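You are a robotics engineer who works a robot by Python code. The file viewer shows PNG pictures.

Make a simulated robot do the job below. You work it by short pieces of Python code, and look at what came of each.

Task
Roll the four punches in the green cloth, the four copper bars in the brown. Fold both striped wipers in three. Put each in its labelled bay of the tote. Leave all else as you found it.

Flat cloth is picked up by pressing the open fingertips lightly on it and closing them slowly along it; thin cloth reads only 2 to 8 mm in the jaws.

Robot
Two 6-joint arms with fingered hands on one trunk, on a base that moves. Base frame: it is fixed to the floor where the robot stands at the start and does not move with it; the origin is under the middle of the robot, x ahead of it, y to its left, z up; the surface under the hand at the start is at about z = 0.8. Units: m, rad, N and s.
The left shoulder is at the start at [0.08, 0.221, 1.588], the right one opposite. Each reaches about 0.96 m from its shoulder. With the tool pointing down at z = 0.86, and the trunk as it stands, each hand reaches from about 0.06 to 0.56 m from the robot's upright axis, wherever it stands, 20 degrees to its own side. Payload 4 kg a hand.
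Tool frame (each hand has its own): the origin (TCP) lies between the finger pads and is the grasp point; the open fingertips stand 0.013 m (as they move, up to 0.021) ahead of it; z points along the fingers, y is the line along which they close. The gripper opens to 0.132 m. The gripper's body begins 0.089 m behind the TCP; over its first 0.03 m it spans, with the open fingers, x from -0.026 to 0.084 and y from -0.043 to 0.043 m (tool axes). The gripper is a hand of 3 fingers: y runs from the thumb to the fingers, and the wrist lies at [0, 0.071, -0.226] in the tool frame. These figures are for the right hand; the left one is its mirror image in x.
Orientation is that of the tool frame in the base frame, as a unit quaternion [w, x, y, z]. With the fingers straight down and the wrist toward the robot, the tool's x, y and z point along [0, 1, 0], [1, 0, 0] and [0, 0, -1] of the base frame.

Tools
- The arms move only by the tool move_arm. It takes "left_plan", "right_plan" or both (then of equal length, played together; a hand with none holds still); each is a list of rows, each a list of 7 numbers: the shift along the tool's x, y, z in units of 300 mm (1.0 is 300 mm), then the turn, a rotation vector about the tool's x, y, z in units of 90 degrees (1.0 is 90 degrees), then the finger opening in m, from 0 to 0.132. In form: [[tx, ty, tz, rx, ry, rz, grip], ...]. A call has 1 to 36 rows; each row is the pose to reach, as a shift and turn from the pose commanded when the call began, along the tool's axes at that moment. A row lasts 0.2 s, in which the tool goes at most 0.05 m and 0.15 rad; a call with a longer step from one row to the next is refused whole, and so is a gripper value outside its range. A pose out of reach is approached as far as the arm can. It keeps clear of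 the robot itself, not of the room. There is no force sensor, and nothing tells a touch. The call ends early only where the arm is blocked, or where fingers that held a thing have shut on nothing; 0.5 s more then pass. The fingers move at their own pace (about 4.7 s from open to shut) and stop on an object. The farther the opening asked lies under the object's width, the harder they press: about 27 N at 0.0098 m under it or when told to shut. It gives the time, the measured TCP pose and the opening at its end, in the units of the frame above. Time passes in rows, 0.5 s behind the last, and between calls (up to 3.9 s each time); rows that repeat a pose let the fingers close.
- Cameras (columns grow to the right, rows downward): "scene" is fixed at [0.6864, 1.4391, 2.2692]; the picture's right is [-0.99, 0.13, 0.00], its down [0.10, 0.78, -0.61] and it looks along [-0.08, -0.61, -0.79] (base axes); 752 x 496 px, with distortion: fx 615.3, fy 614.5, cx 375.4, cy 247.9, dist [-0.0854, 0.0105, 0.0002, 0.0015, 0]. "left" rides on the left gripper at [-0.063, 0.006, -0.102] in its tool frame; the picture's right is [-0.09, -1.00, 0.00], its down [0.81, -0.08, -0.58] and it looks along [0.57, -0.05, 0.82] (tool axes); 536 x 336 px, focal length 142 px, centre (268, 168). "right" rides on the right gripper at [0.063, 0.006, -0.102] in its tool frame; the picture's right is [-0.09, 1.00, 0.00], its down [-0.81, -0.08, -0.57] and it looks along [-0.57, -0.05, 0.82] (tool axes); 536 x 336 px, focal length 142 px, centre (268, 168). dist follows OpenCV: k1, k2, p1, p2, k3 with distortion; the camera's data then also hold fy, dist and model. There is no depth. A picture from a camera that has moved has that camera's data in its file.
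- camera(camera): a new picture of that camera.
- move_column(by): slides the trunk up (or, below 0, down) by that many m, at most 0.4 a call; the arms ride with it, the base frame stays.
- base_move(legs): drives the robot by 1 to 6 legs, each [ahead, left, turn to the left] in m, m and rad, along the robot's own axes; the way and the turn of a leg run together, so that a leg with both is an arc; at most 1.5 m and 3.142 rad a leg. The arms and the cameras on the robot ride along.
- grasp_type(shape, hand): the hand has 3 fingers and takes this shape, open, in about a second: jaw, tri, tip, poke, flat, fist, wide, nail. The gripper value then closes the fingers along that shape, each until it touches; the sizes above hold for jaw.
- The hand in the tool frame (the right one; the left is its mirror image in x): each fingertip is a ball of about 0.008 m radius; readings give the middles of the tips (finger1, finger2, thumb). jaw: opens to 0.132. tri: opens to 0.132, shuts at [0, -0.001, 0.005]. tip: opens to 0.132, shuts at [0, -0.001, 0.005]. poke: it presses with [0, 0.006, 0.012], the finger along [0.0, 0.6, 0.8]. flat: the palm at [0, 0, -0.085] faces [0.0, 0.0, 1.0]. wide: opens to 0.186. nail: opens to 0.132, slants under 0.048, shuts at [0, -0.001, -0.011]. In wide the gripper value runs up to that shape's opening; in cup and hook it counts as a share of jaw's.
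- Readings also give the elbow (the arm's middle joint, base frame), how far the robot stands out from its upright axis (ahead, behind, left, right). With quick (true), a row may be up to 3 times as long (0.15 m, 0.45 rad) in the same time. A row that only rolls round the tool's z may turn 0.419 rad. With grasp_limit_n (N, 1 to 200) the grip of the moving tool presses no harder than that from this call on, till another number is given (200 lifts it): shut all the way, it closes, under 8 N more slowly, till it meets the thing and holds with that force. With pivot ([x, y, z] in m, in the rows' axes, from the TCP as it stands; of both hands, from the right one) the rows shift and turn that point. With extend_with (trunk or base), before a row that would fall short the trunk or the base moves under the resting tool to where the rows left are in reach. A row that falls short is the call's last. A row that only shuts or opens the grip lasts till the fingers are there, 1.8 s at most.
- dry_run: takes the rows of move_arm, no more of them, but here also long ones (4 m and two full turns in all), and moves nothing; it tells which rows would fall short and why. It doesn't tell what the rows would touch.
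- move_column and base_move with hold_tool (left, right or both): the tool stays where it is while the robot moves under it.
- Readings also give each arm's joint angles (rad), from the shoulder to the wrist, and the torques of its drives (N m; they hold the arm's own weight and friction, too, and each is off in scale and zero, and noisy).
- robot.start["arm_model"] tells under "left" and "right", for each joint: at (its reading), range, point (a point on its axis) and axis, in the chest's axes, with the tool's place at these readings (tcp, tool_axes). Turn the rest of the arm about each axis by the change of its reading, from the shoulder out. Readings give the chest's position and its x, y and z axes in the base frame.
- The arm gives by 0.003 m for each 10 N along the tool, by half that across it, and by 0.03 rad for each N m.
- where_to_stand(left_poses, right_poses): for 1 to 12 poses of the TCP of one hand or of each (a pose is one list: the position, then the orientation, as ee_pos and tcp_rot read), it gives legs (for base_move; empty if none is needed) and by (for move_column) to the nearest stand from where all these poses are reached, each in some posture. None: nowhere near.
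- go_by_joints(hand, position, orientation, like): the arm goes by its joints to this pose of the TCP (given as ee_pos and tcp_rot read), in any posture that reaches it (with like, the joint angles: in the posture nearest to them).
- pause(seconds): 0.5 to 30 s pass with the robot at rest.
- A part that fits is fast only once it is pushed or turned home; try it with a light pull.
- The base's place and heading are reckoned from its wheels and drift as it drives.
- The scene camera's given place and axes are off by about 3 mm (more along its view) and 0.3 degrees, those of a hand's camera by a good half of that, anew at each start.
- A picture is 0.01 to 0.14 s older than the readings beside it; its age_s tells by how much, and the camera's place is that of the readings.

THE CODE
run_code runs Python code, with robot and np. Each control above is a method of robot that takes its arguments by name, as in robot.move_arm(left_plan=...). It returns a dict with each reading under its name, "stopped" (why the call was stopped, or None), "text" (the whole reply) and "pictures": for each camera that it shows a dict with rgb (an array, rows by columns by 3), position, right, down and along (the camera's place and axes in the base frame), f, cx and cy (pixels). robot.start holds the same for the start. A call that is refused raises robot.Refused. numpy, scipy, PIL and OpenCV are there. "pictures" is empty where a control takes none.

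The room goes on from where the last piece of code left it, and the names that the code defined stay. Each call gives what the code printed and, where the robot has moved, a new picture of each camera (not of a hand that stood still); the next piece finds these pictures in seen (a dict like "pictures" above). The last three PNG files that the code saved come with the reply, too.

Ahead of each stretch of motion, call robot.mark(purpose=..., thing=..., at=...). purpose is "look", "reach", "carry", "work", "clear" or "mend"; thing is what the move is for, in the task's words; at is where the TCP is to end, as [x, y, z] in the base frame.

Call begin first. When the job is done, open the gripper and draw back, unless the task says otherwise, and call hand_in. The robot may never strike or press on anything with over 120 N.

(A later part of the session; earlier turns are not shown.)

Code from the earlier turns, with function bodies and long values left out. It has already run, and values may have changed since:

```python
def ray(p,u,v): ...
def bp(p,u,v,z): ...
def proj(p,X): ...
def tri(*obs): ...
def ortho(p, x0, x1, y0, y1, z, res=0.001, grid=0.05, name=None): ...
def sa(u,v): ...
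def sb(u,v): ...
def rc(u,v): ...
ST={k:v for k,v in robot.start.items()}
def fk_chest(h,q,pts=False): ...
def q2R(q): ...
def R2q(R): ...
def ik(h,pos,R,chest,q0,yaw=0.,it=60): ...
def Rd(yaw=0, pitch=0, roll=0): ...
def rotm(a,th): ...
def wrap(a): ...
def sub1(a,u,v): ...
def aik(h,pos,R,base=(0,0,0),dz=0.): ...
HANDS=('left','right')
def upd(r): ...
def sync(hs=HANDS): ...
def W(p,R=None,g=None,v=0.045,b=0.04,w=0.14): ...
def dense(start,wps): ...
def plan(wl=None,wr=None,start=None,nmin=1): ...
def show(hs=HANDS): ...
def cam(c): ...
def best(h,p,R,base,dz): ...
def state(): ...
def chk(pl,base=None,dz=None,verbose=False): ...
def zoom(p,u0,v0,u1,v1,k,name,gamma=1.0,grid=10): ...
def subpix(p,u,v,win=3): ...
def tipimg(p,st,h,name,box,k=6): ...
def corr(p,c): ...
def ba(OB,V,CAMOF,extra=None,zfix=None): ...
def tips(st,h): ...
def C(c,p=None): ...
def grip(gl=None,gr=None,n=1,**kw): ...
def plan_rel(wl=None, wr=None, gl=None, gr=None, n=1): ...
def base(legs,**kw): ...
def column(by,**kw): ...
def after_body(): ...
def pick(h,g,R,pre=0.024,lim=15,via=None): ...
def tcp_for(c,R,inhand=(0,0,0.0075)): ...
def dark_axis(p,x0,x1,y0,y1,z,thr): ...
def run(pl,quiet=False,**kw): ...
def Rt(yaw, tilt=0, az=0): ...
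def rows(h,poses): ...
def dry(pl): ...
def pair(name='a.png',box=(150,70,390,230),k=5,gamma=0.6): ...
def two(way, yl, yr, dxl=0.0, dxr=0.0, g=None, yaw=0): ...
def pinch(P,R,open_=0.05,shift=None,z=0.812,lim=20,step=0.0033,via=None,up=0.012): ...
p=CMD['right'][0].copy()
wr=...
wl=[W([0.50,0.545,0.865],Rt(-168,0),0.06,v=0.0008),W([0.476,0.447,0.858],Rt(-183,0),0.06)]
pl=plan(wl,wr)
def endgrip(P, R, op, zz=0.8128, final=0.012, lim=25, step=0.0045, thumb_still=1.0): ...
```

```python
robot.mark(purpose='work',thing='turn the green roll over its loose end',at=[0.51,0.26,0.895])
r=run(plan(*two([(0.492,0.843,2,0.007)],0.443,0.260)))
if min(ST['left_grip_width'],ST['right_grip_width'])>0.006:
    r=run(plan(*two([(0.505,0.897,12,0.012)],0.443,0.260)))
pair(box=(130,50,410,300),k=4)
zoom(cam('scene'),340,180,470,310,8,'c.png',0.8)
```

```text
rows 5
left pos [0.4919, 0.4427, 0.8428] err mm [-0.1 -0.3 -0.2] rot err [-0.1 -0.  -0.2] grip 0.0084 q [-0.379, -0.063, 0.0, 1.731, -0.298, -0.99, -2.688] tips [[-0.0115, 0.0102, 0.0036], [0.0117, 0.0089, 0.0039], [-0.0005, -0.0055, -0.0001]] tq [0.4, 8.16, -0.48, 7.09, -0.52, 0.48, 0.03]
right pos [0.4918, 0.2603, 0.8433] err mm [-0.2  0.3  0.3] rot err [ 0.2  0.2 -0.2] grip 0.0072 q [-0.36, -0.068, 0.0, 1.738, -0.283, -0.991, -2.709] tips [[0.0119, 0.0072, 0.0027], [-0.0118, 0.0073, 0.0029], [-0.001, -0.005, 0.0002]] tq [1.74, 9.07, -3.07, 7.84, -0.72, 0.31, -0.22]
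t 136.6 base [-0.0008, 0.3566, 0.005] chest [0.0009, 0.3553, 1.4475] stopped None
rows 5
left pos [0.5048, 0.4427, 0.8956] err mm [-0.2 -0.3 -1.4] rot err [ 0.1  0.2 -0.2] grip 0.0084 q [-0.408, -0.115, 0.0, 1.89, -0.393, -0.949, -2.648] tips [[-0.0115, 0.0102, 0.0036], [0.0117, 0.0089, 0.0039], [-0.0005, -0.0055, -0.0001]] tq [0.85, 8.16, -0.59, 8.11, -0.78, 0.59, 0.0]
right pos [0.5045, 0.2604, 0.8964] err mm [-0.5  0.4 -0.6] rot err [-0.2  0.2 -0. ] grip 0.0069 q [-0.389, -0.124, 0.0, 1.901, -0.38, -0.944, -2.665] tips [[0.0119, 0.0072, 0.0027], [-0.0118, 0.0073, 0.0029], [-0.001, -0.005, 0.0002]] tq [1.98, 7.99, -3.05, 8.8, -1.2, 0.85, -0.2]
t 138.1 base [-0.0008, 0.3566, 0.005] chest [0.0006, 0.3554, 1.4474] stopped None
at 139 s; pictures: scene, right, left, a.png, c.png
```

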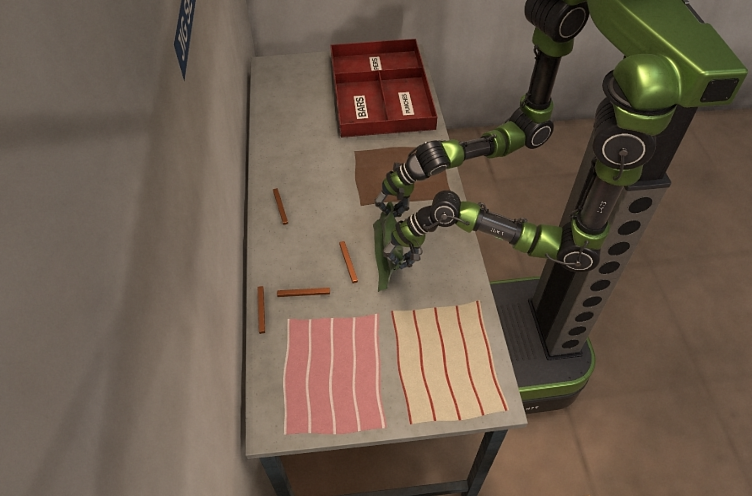

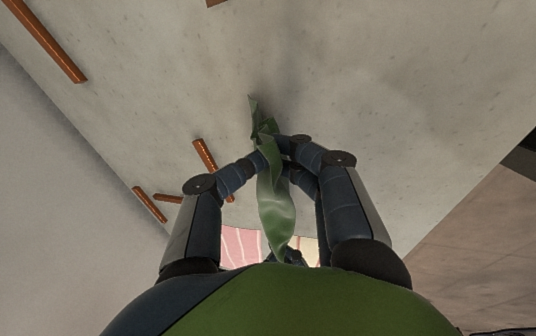

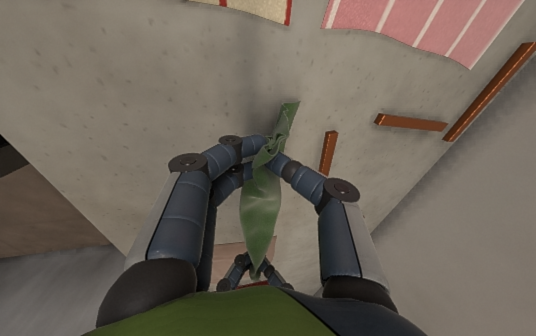

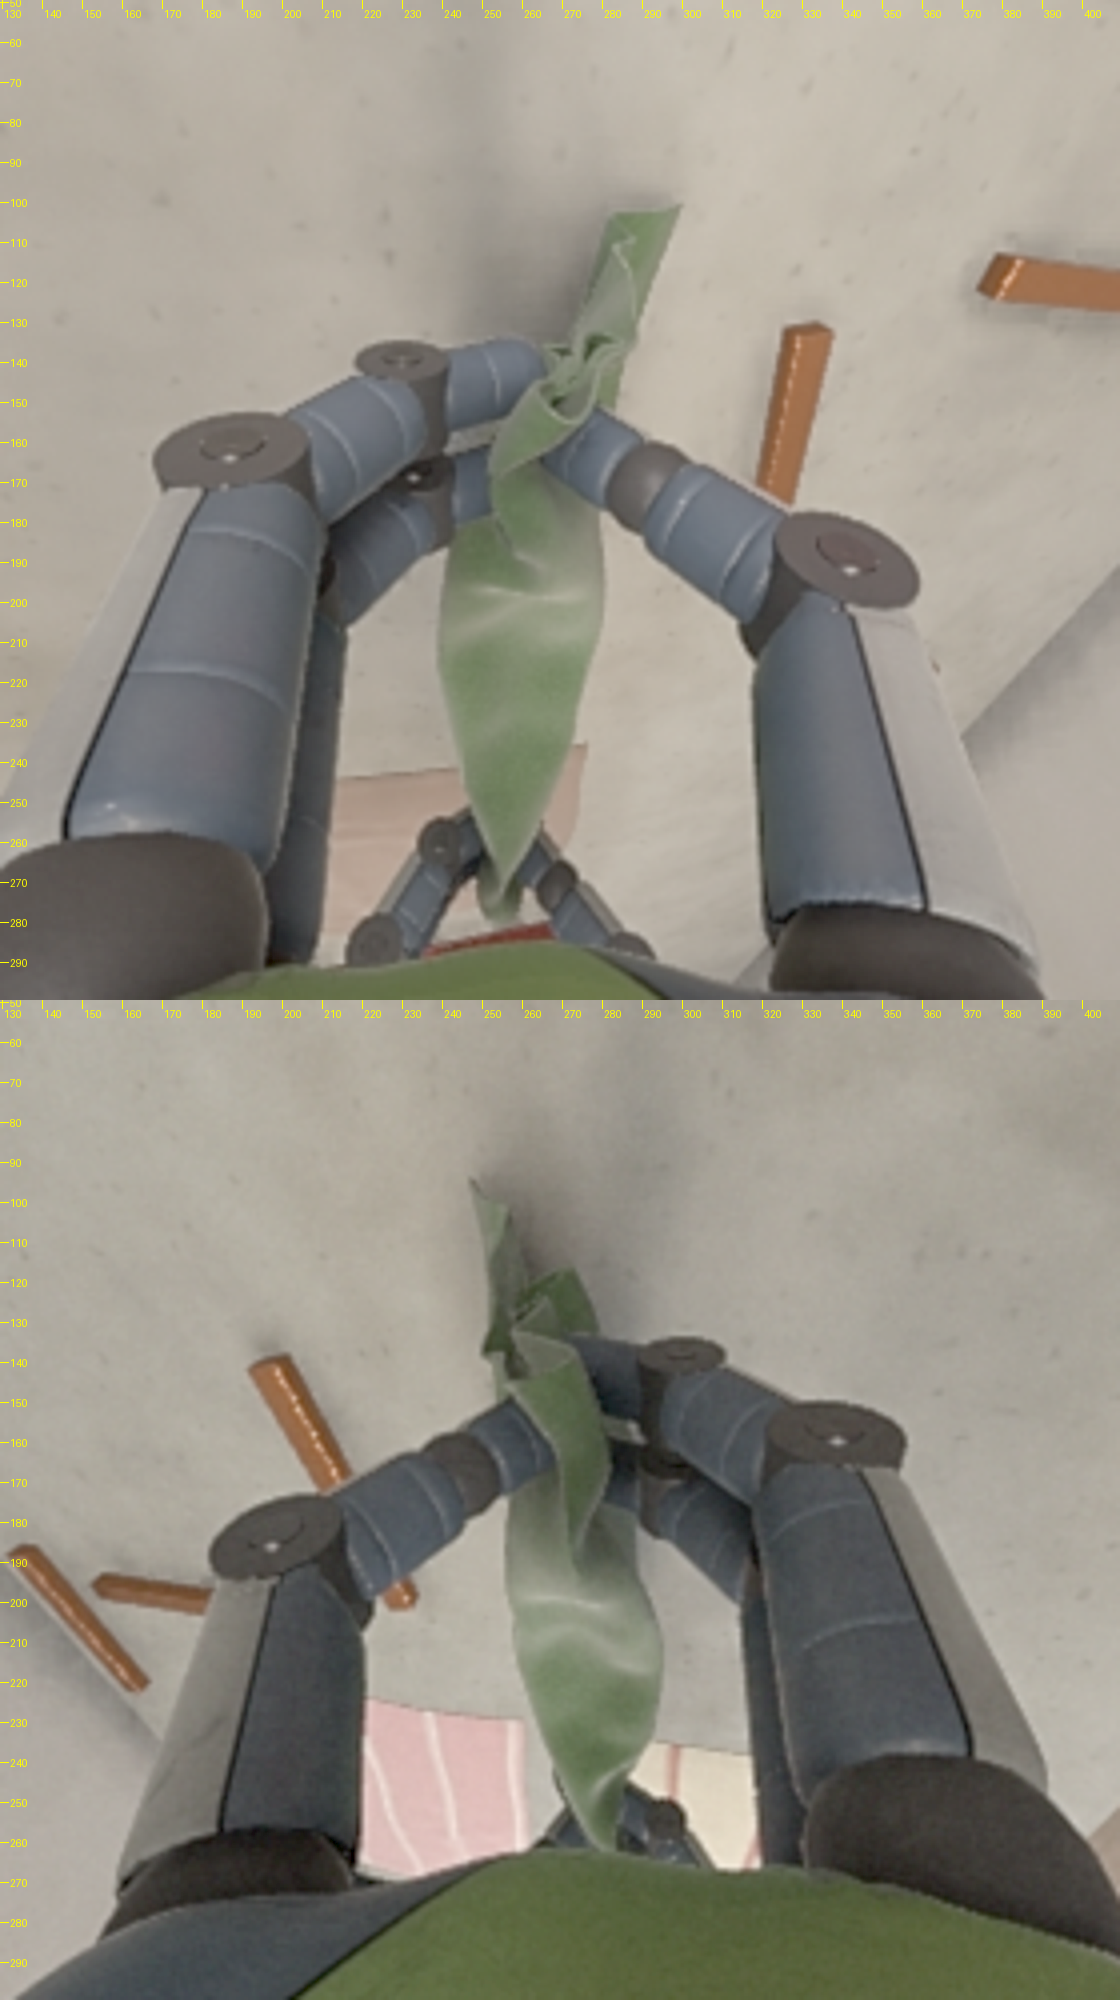

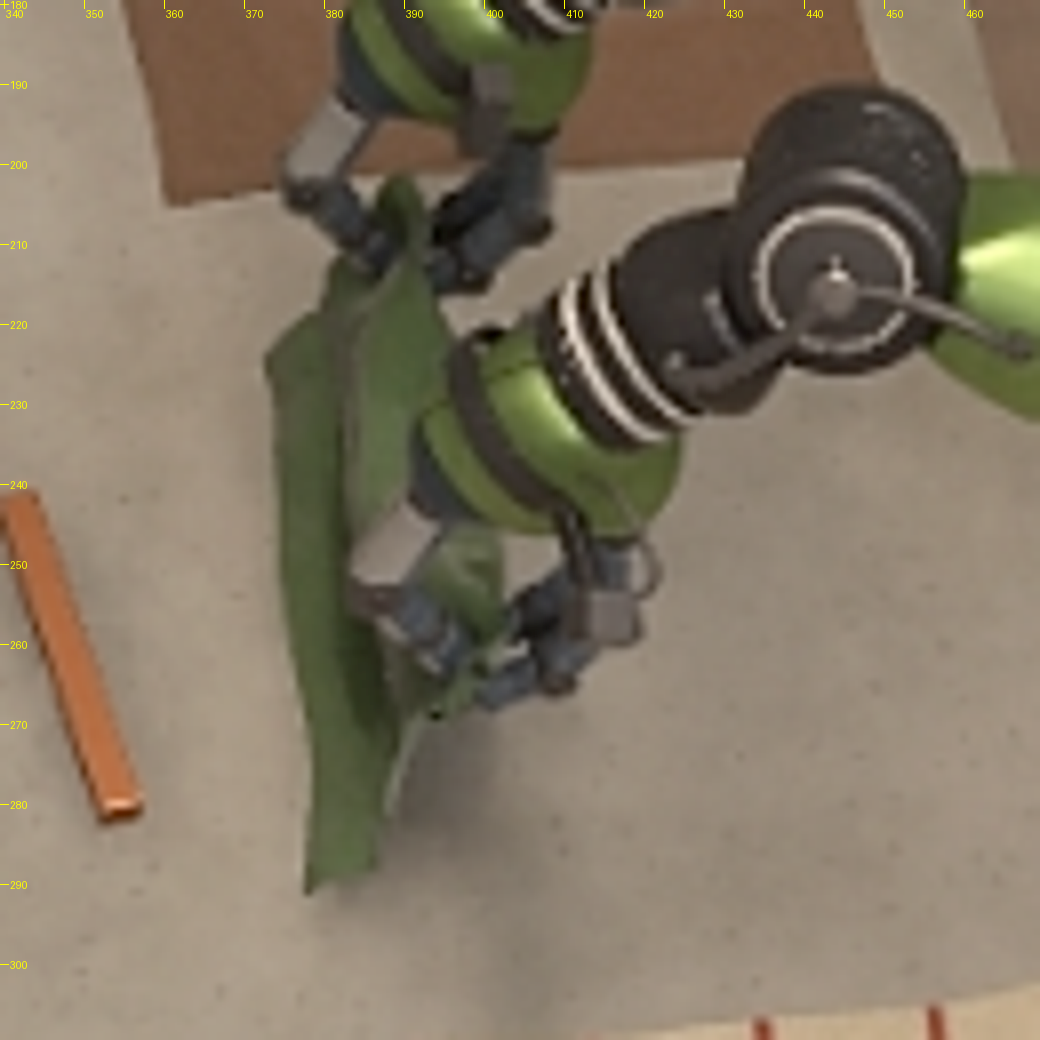

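```python
pl=plan(*two([(0.495,0.925,28,0.02),(0.465,0.918,54,0.02)],0.443,0.260))
chk(pl)
last={h:pl[h][-1] for h in HANDS}
p2=plan(*two([(0.485,0.888,55,0.012),(0.548,0.833,55,0.012)],0.443,0.260),start=last); chk(p2)
if dry({h:pl[h]+p2[h] for h in HANDS}): r=run(pl)
pair(box=(130,30,410,300),k=3)
zoom(cam('scene'),360,170,490,300,8,'c.png',0.8)
```

```text
left N 8 min margin 0.40 at 0 max joint step 0.33 end q [-0.71 -0.42  0.    1.82 -1.87 -0.74 -1.23]
right N 8 min margin 0.36 at 0 max joint step 0.36 end q [-0.65 -0.45  0.    1.84 -1.91 -0.7  -1.2 ]
left N 11 min margin 0.59 at 10 max joint step 0.05 end q [-0.52 -0.16  0.    1.34 -2.28 -0.69 -0.78]
right N 11 min margin 0.54 at 10 max joint step 0.05 end q [-0.47 -0.18  0.    1.36 -2.32 -0.67 -0.74]
dry 19 ['every row is in reach']
rows 8
left pos [0.4652, 0.443, 0.9171] err mm [ 0.2  0.  -0.9] rot err [ 0.1  0.1 -0. ] grip 0.0081 q [-0.688, -0.426, 0.0, 1.82, -1.88, -0.728, -1.225] tips [[-0.012, 0.0087, 0.0033], [0.0117, 0.0089, 0.0039], [-0.0002, -0.005, 0.0014]] tq [0.83, 2.31, -0.57, 7.58, -1.09, -0.86, -0.03]
right pos [0.4647, 0.261, 0.9177] err mm [-0.3  1.  -0.3] rot err [-0.2  0.   0.1] grip 0.0069 q [-0.665, -0.438, 0.0, 1.829, -1.901, -0.705, -1.206] tips [[0.0119, 0.0072, 0.0027], [-0.0118, 0.0073, 0.0029], [-0.001, -0.005, 0.0002]] tq [2.25, 1.89, -3.12, 8.22, -1.67, -1.04, -0.21]
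t 141.4 base [-0.0008, 0.3566, 0.005] chest [-0.0004, 0.3553, 1.4475] stopped None
at 142 s; pictures: scene, right, left, a.png, c.png
```

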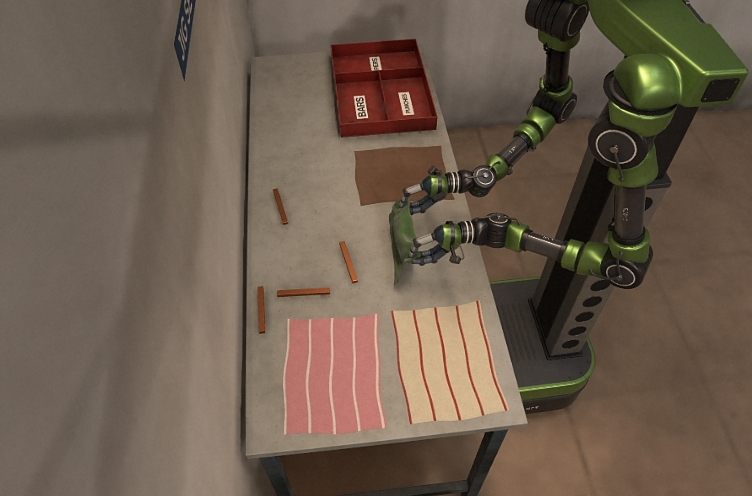

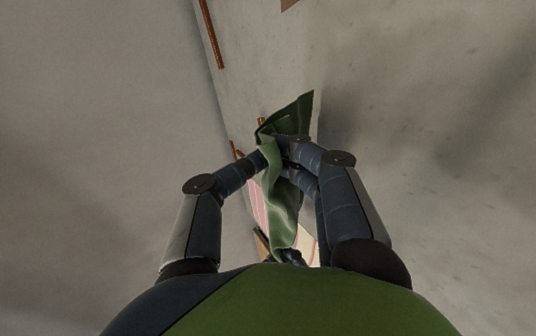

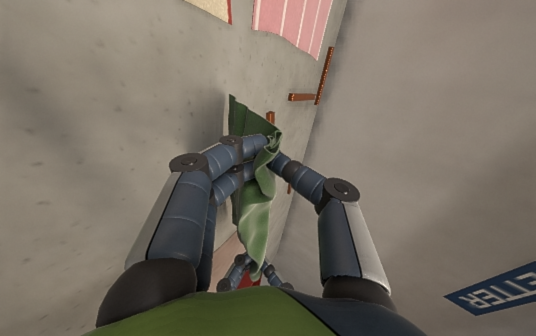

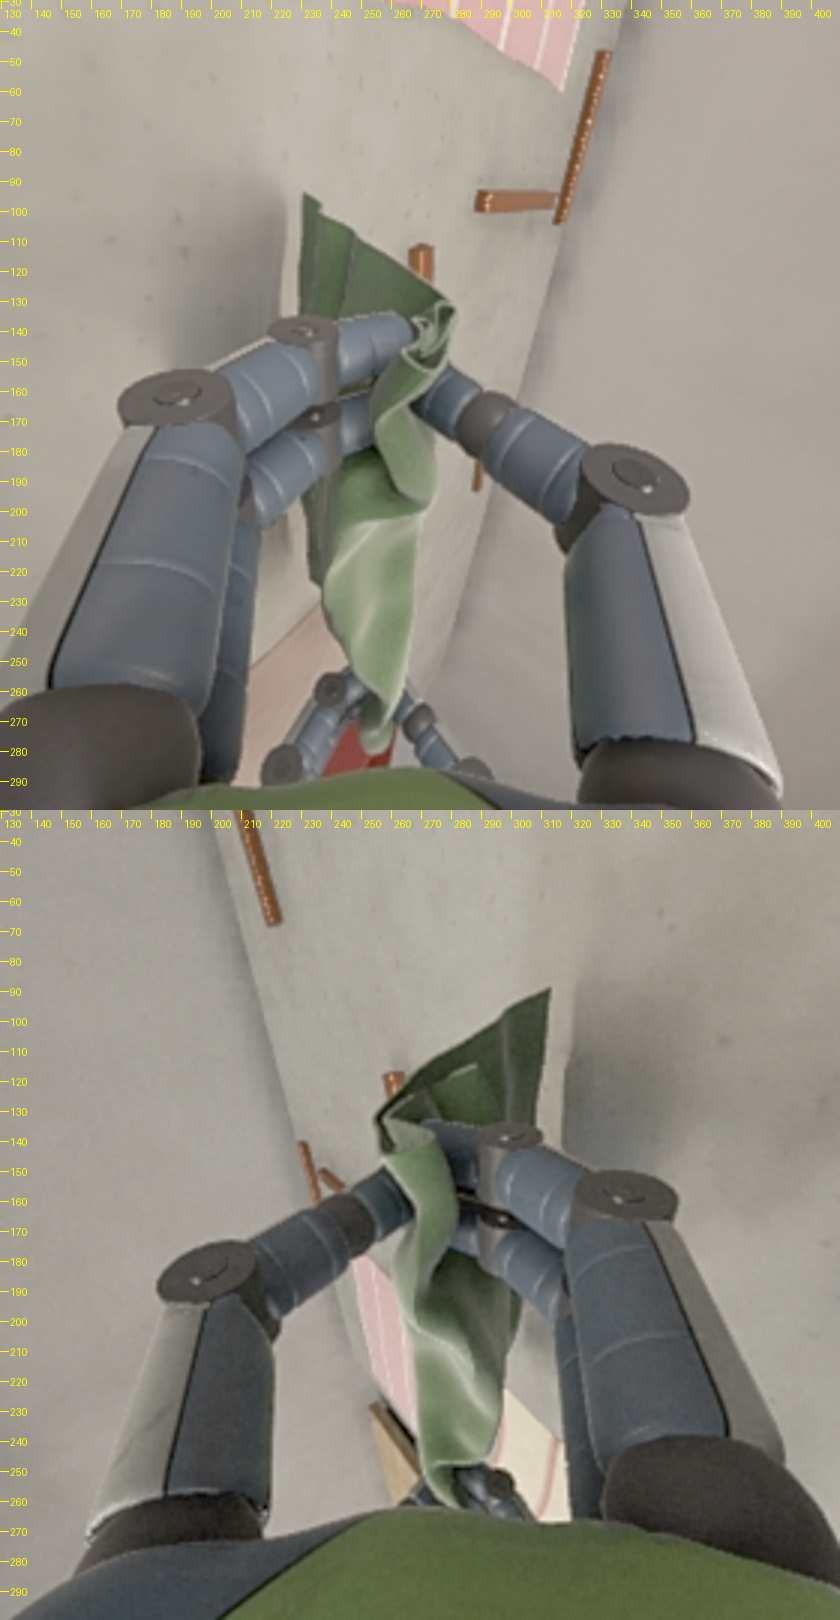

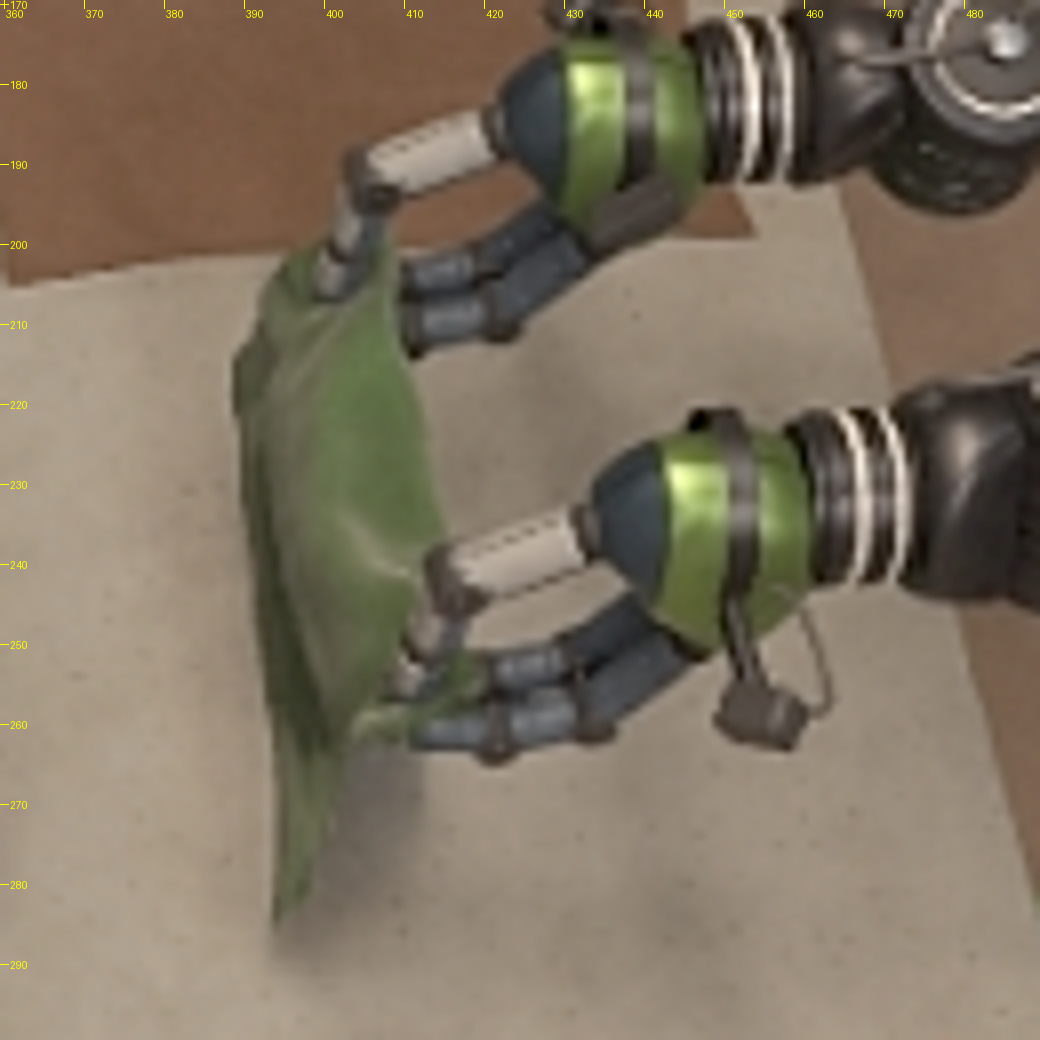

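```python
Rc_,Lc_,Sc_=C('right',cam('right')),C('left',cam('left')),C('scene',cam('scene'))
print('left corner',tri((Lc_,230.5,93.5),(Sc_,393.7,285)))
for y in(0.23,0.24): 
    for nm,uv in(('r corner',(313,88.5)),('r inner',(288,114)),('r inner2',(272,117))):
        o,d=ray(Rc_,*uv); print(y,nm,o+d*(y-o[1])/d[1])
for y in(0.47,):
    for nm,uv in(('l corner',(230.5,93.5)),('l inner',(247,107))):
        o,d=ray(Lc_,*uv); print(y,nm,o+d*(y-o[1])/d[1])
zoom(Rc_,230,75,340,185,9,'a.png',0.5); zoom(Lc_,200,75,310,185,9,'b.png',0.5)
```

```text
left corner (array([0.5147, 0.4726, 0.8217]), [0.002, 0.002])
0.23 r corner [0.5351 0.23   0.7801]
0.23 r inner [0.4659 0.23   0.8932]
0.23 r inner2 [0.4702 0.23   0.9064]
0.24 r corner [0.5833 0.24   0.721 ]
0.24 r inner [0.4931 0.24   0.8686]
0.24 r inner2 [0.4986 0.24   0.8857]
0.47 l corner [0.5328 0.47   0.7993]
0.47 l inner [0.4943 0.47   0.8668]
at 145 s; pictures: a.png, b.png
```

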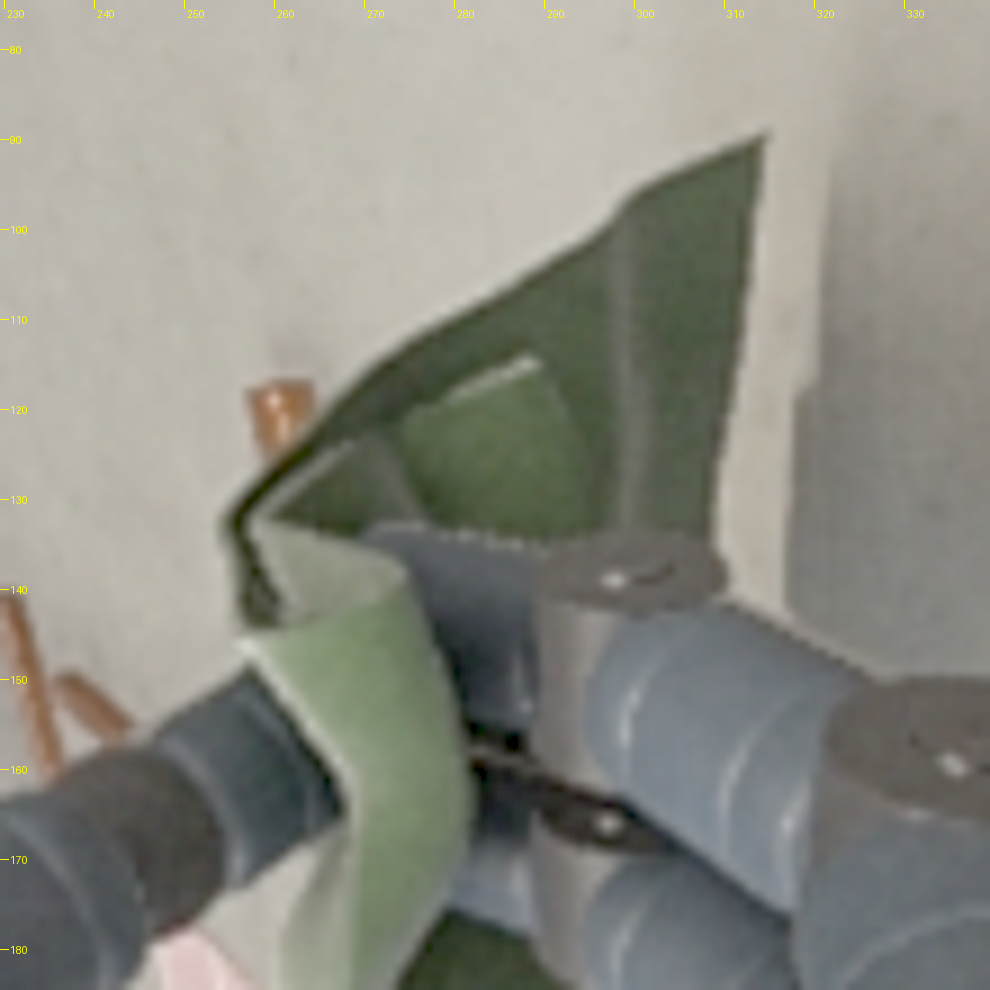

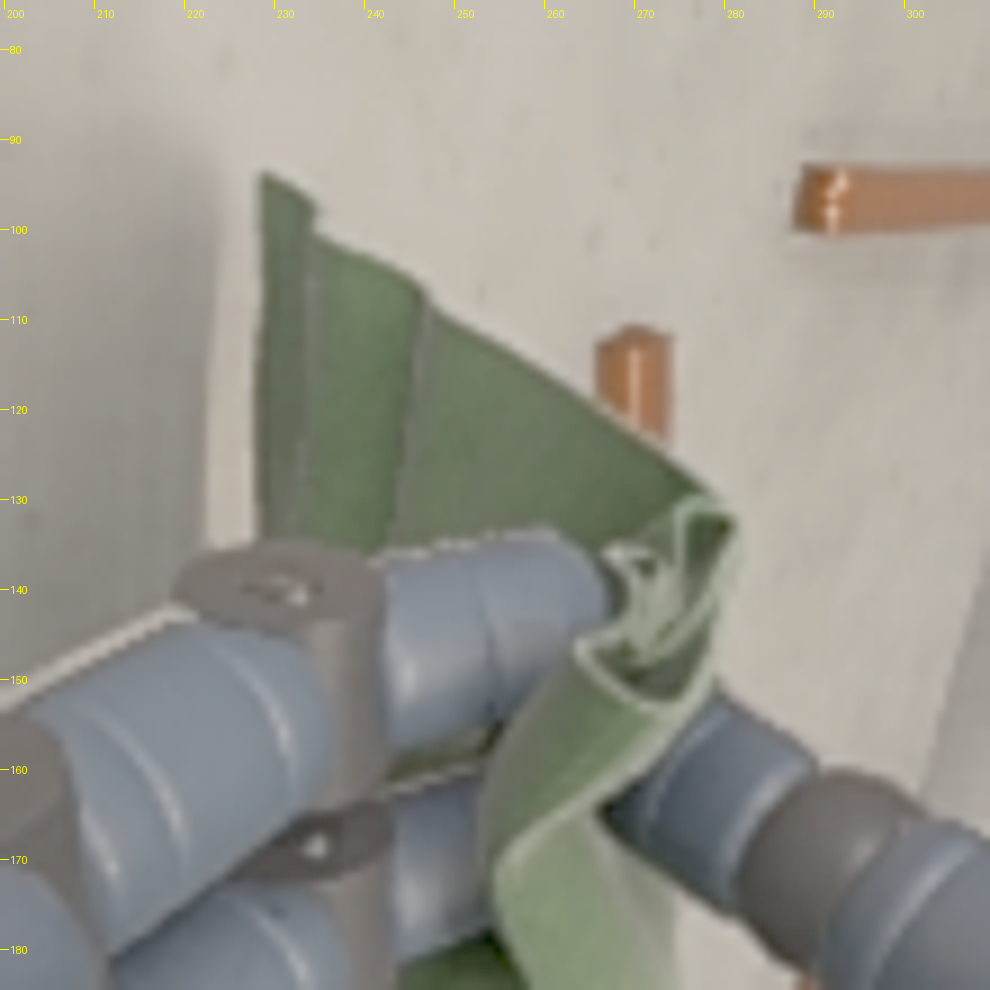

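```python
robot.mark(purpose='work',thing='set the green roll down on its loose end',at=[0.565,0.26,0.83])
r=run(plan(*two([(0.478,0.896,55,0.012),(0.52,0.882,55,0.012),(0.556,0.85,55,0.011),(0.562,0.829,55,0.008)],0.443,0.260)))
pair(box=(130,30,410,300),k=3)
zoom(cam('scene'),330,190,460,310,8,'c.png',0.8)
```

```text
rows 13
left pos [0.5617, 0.4428, 0.8288] err mm [-0.3 -0.2 -0.2] rot err [-0.1 -0.  -0. ] grip 0.0081 q [-0.478, -0.126, 0.0, 1.292, -2.321, -0.681, -0.74] tips [[-0.012, 0.0087, 0.0033], [0.0124, 0.0085, 0.0029], [-0.0002, -0.005, 0.0014]] tq [-0.49, 6.05, -0.67, 6.36, -0.46, -0.62, 0.07]
right pos [0.5616, 0.26, 0.83] err mm [-0.4  0.   1. ] rot err [0.2 0.1 0. ] grip 0.0069 q [-0.452, -0.138, 0.0, 1.309, -2.349, -0.656, -0.716] tips [[0.0119, 0.0072, 0.0027], [-0.0118, 0.0073, 0.0029], [-0.001, -0.005, 0.0002]] tq [1.33, 6.11, -3.05, 6.34, -0.81, -0.88, -0.2]
t 147.7 base [-0.0008, 0.3566, 0.005] chest [-0.0001, 0.3554, 1.4475] stopped None
at 148 s; pictures: scene, right, left, a.png, c.png
```

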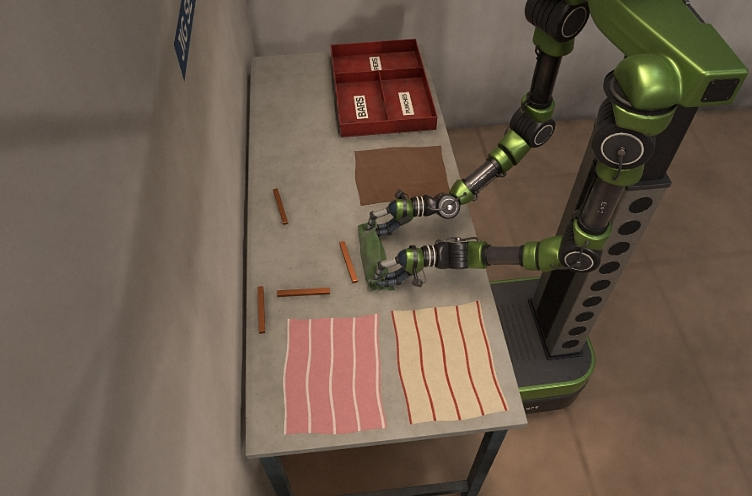

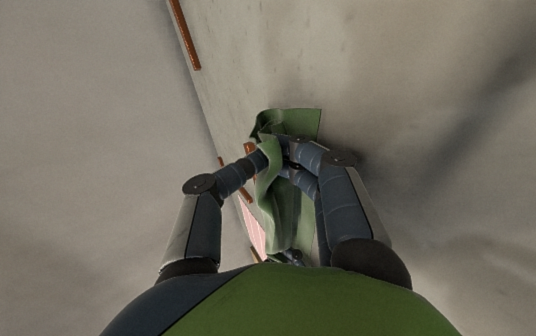

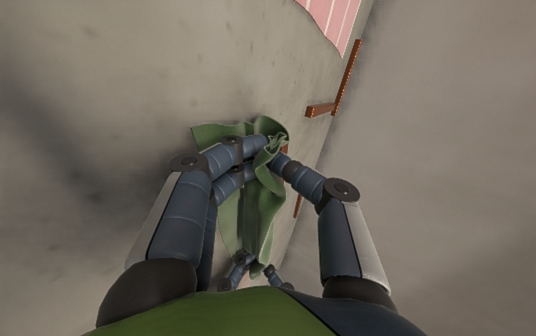

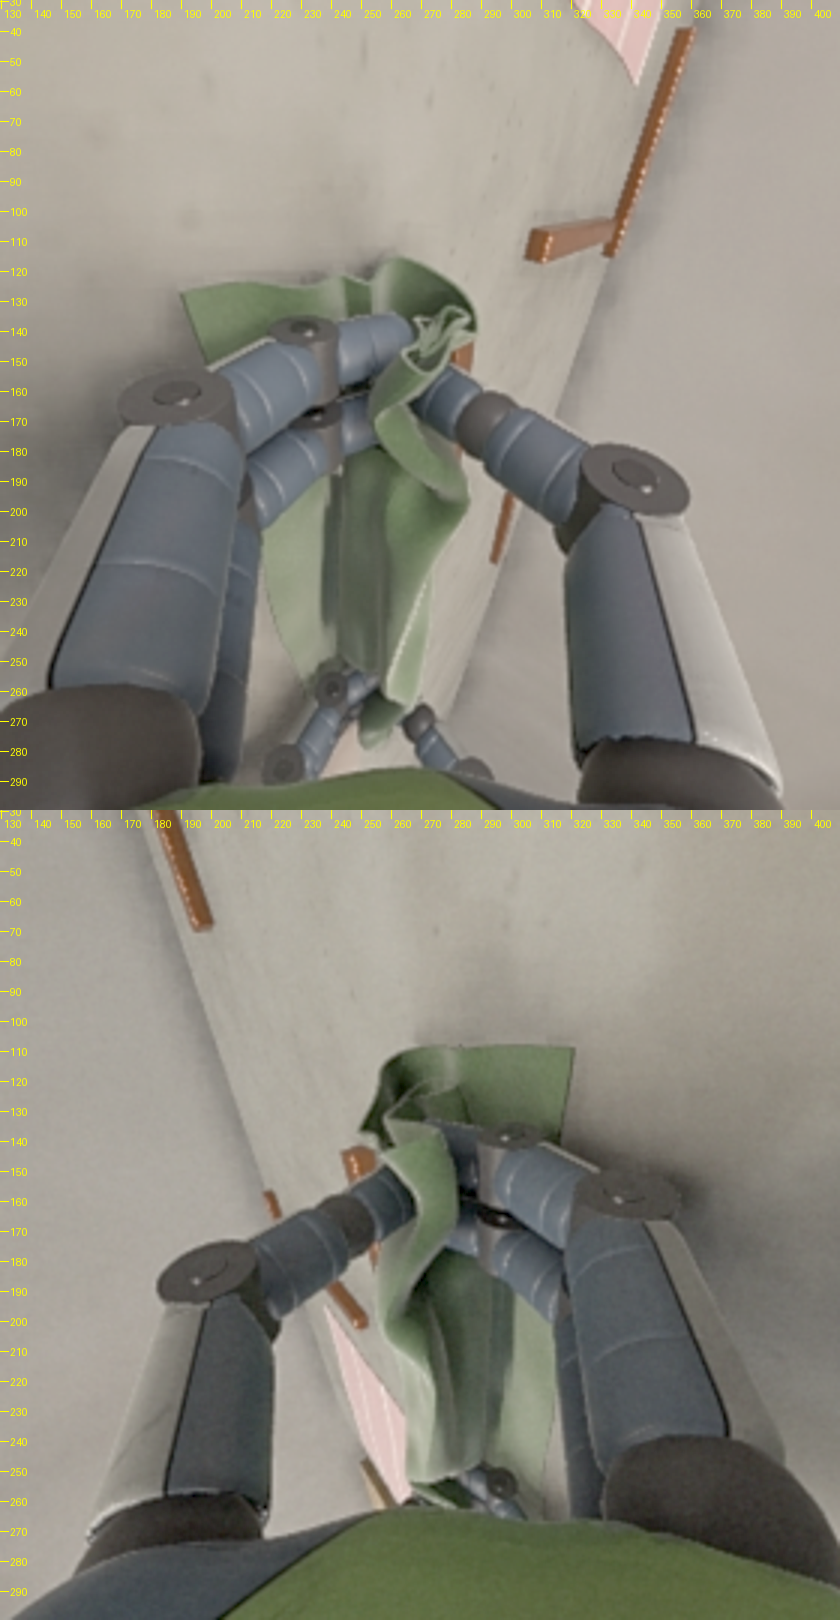

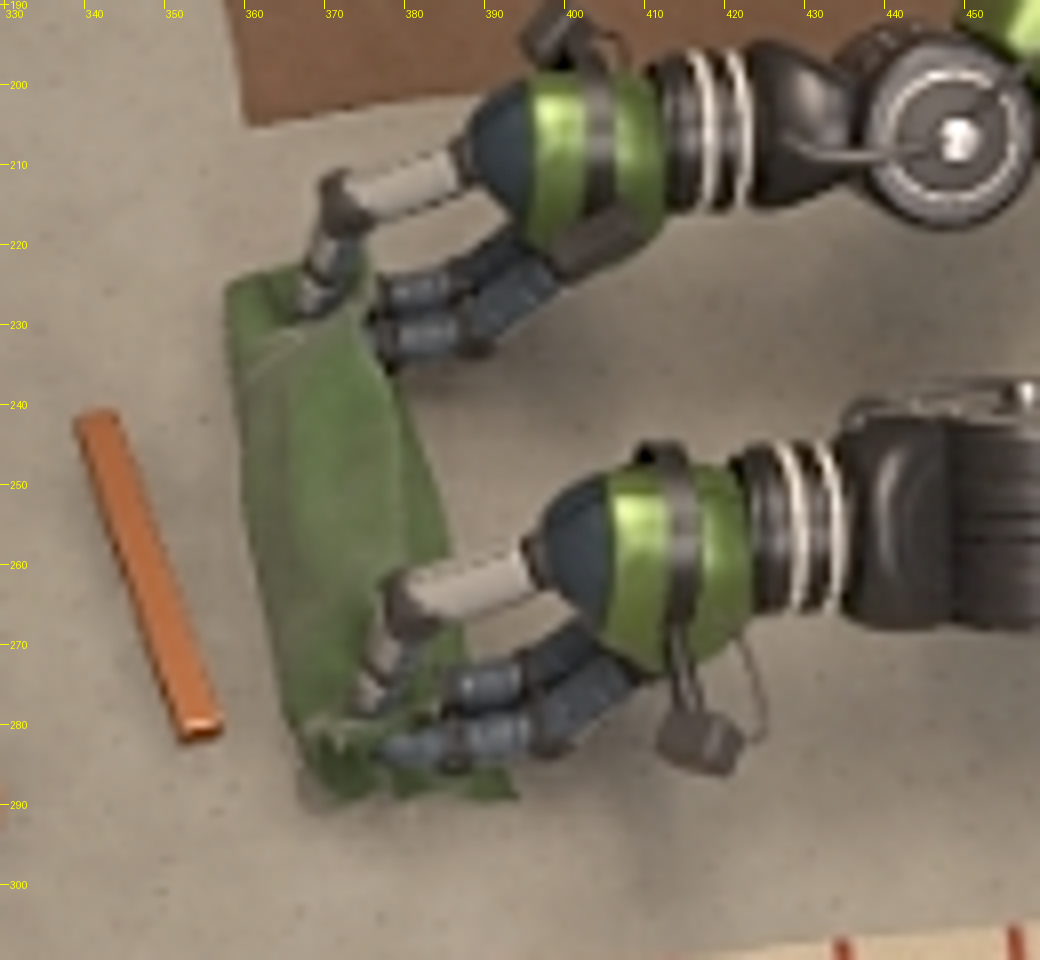

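```python
robot.mark(purpose='work',thing='roll the green roll over the rest of its end',at=[0.524,0.258,0.826])
wl,wr=two([(0.548,0.832,55,0.008),(0.524,0.826,55,0.008)],0.445,0.258)
r=run(plan(wl,wr))
pair('b.png',box=(130,30,410,300),k=3)
robot.mark(purpose='clear',thing='green roll',at=[0.49,0.25,0.87])
pl=plan(*two([(0.522,0.830,53,0.004)],0.445,0.258,g=0.024)); pl={h:ps+[ps[-1]] for h,ps in pl.items()}
last={h:pl[h][-1] for h in HANDS}
p2=plan(*two([(0.496,0.838,50,0.012),(0.485,0.875,25,0.03)],0.449,0.254,g=0.03),start=last)
r=run({h:pl[h]+p2[h] for h in HANDS})
pair(box=(130,30,410,300),k=3)
zoom(cam('scene'),330,190,460,310,8,'c.png',0.8)
```

```text
rows 5
left pos [0.5243, 0.4448, 0.8255] err mm [ 0.3 -0.2 -0.5] rot err [-0.   0.1  0.1] grip 0.0078 q [-0.539, -0.208, 0.0, 1.354, -2.269, -0.733, -0.777] tips [[-0.012, 0.0087, 0.0033], [0.0124, 0.0085, 0.0029], [-0.0002, -0.005, 0.0014]] tq [0.63, 4.34, -0.37, 5.96, -0.59, -0.67, 0.09]
right pos [0.5241, 0.2584, 0.8263] err mm [0.1 0.4 0.3] rot err [0.1 0.2 0. ] grip 0.0066 q [-0.511, -0.22, 0.0, 1.37, -2.297, -0.71, -0.752] tips [[0.0119, 0.0072, 0.0027], [-0.0118, 0.0073, 0.0029], [-0.001, -0.005, 0.0002]] tq [1.13, 4.52, -3.12, 5.91, -0.84, -1.07, -0.25]
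t 149.4 base [-0.0008, 0.3566, 0.005] chest [-0.0003, 0.3554, 1.4475] stopped None
rows 13
left pos [0.4852, 0.4492, 0.8745] err mm [ 0.2  0.2 -0.5] rot err [-0.1 -0.1  0.1] grip 0.0285 q [-0.475, -0.276, 0.0, 1.88, -0.747, -0.656, -2.293] tips [[-0.0116, 0.0226, 0.0068], [0.0117, 0.0229, 0.0056], [-0.0006, -0.0235, 0.0034]] tq [-0.03, 4.07, -0.6, 7.0, -0.54, 0.47, 0.09]
right pos [0.4847, 0.2539, 0.8756] err mm [-0.3 -0.1  0.6] rot err [-0.3  0.1  0. ] grip 0.0303 q [-0.454, -0.284, 0.0, 1.89, -0.724, -0.648, -2.327] tips [[0.0116, 0.0226, 0.0048], [-0.0125, 0.0229, 0.0054], [-0.0007, -0.0246, 0.0036]] tq [1.02, 4.81, -3.06, 7.08, -0.88, 0.38, -0.11]
t 152.7 base [-0.0008, 0.3566, 0.005] chest [-0.0005, 0.3554, 1.4475] stopped None
at 153 s; pictures: scene, right, left, b.png, a.png, c.png
```

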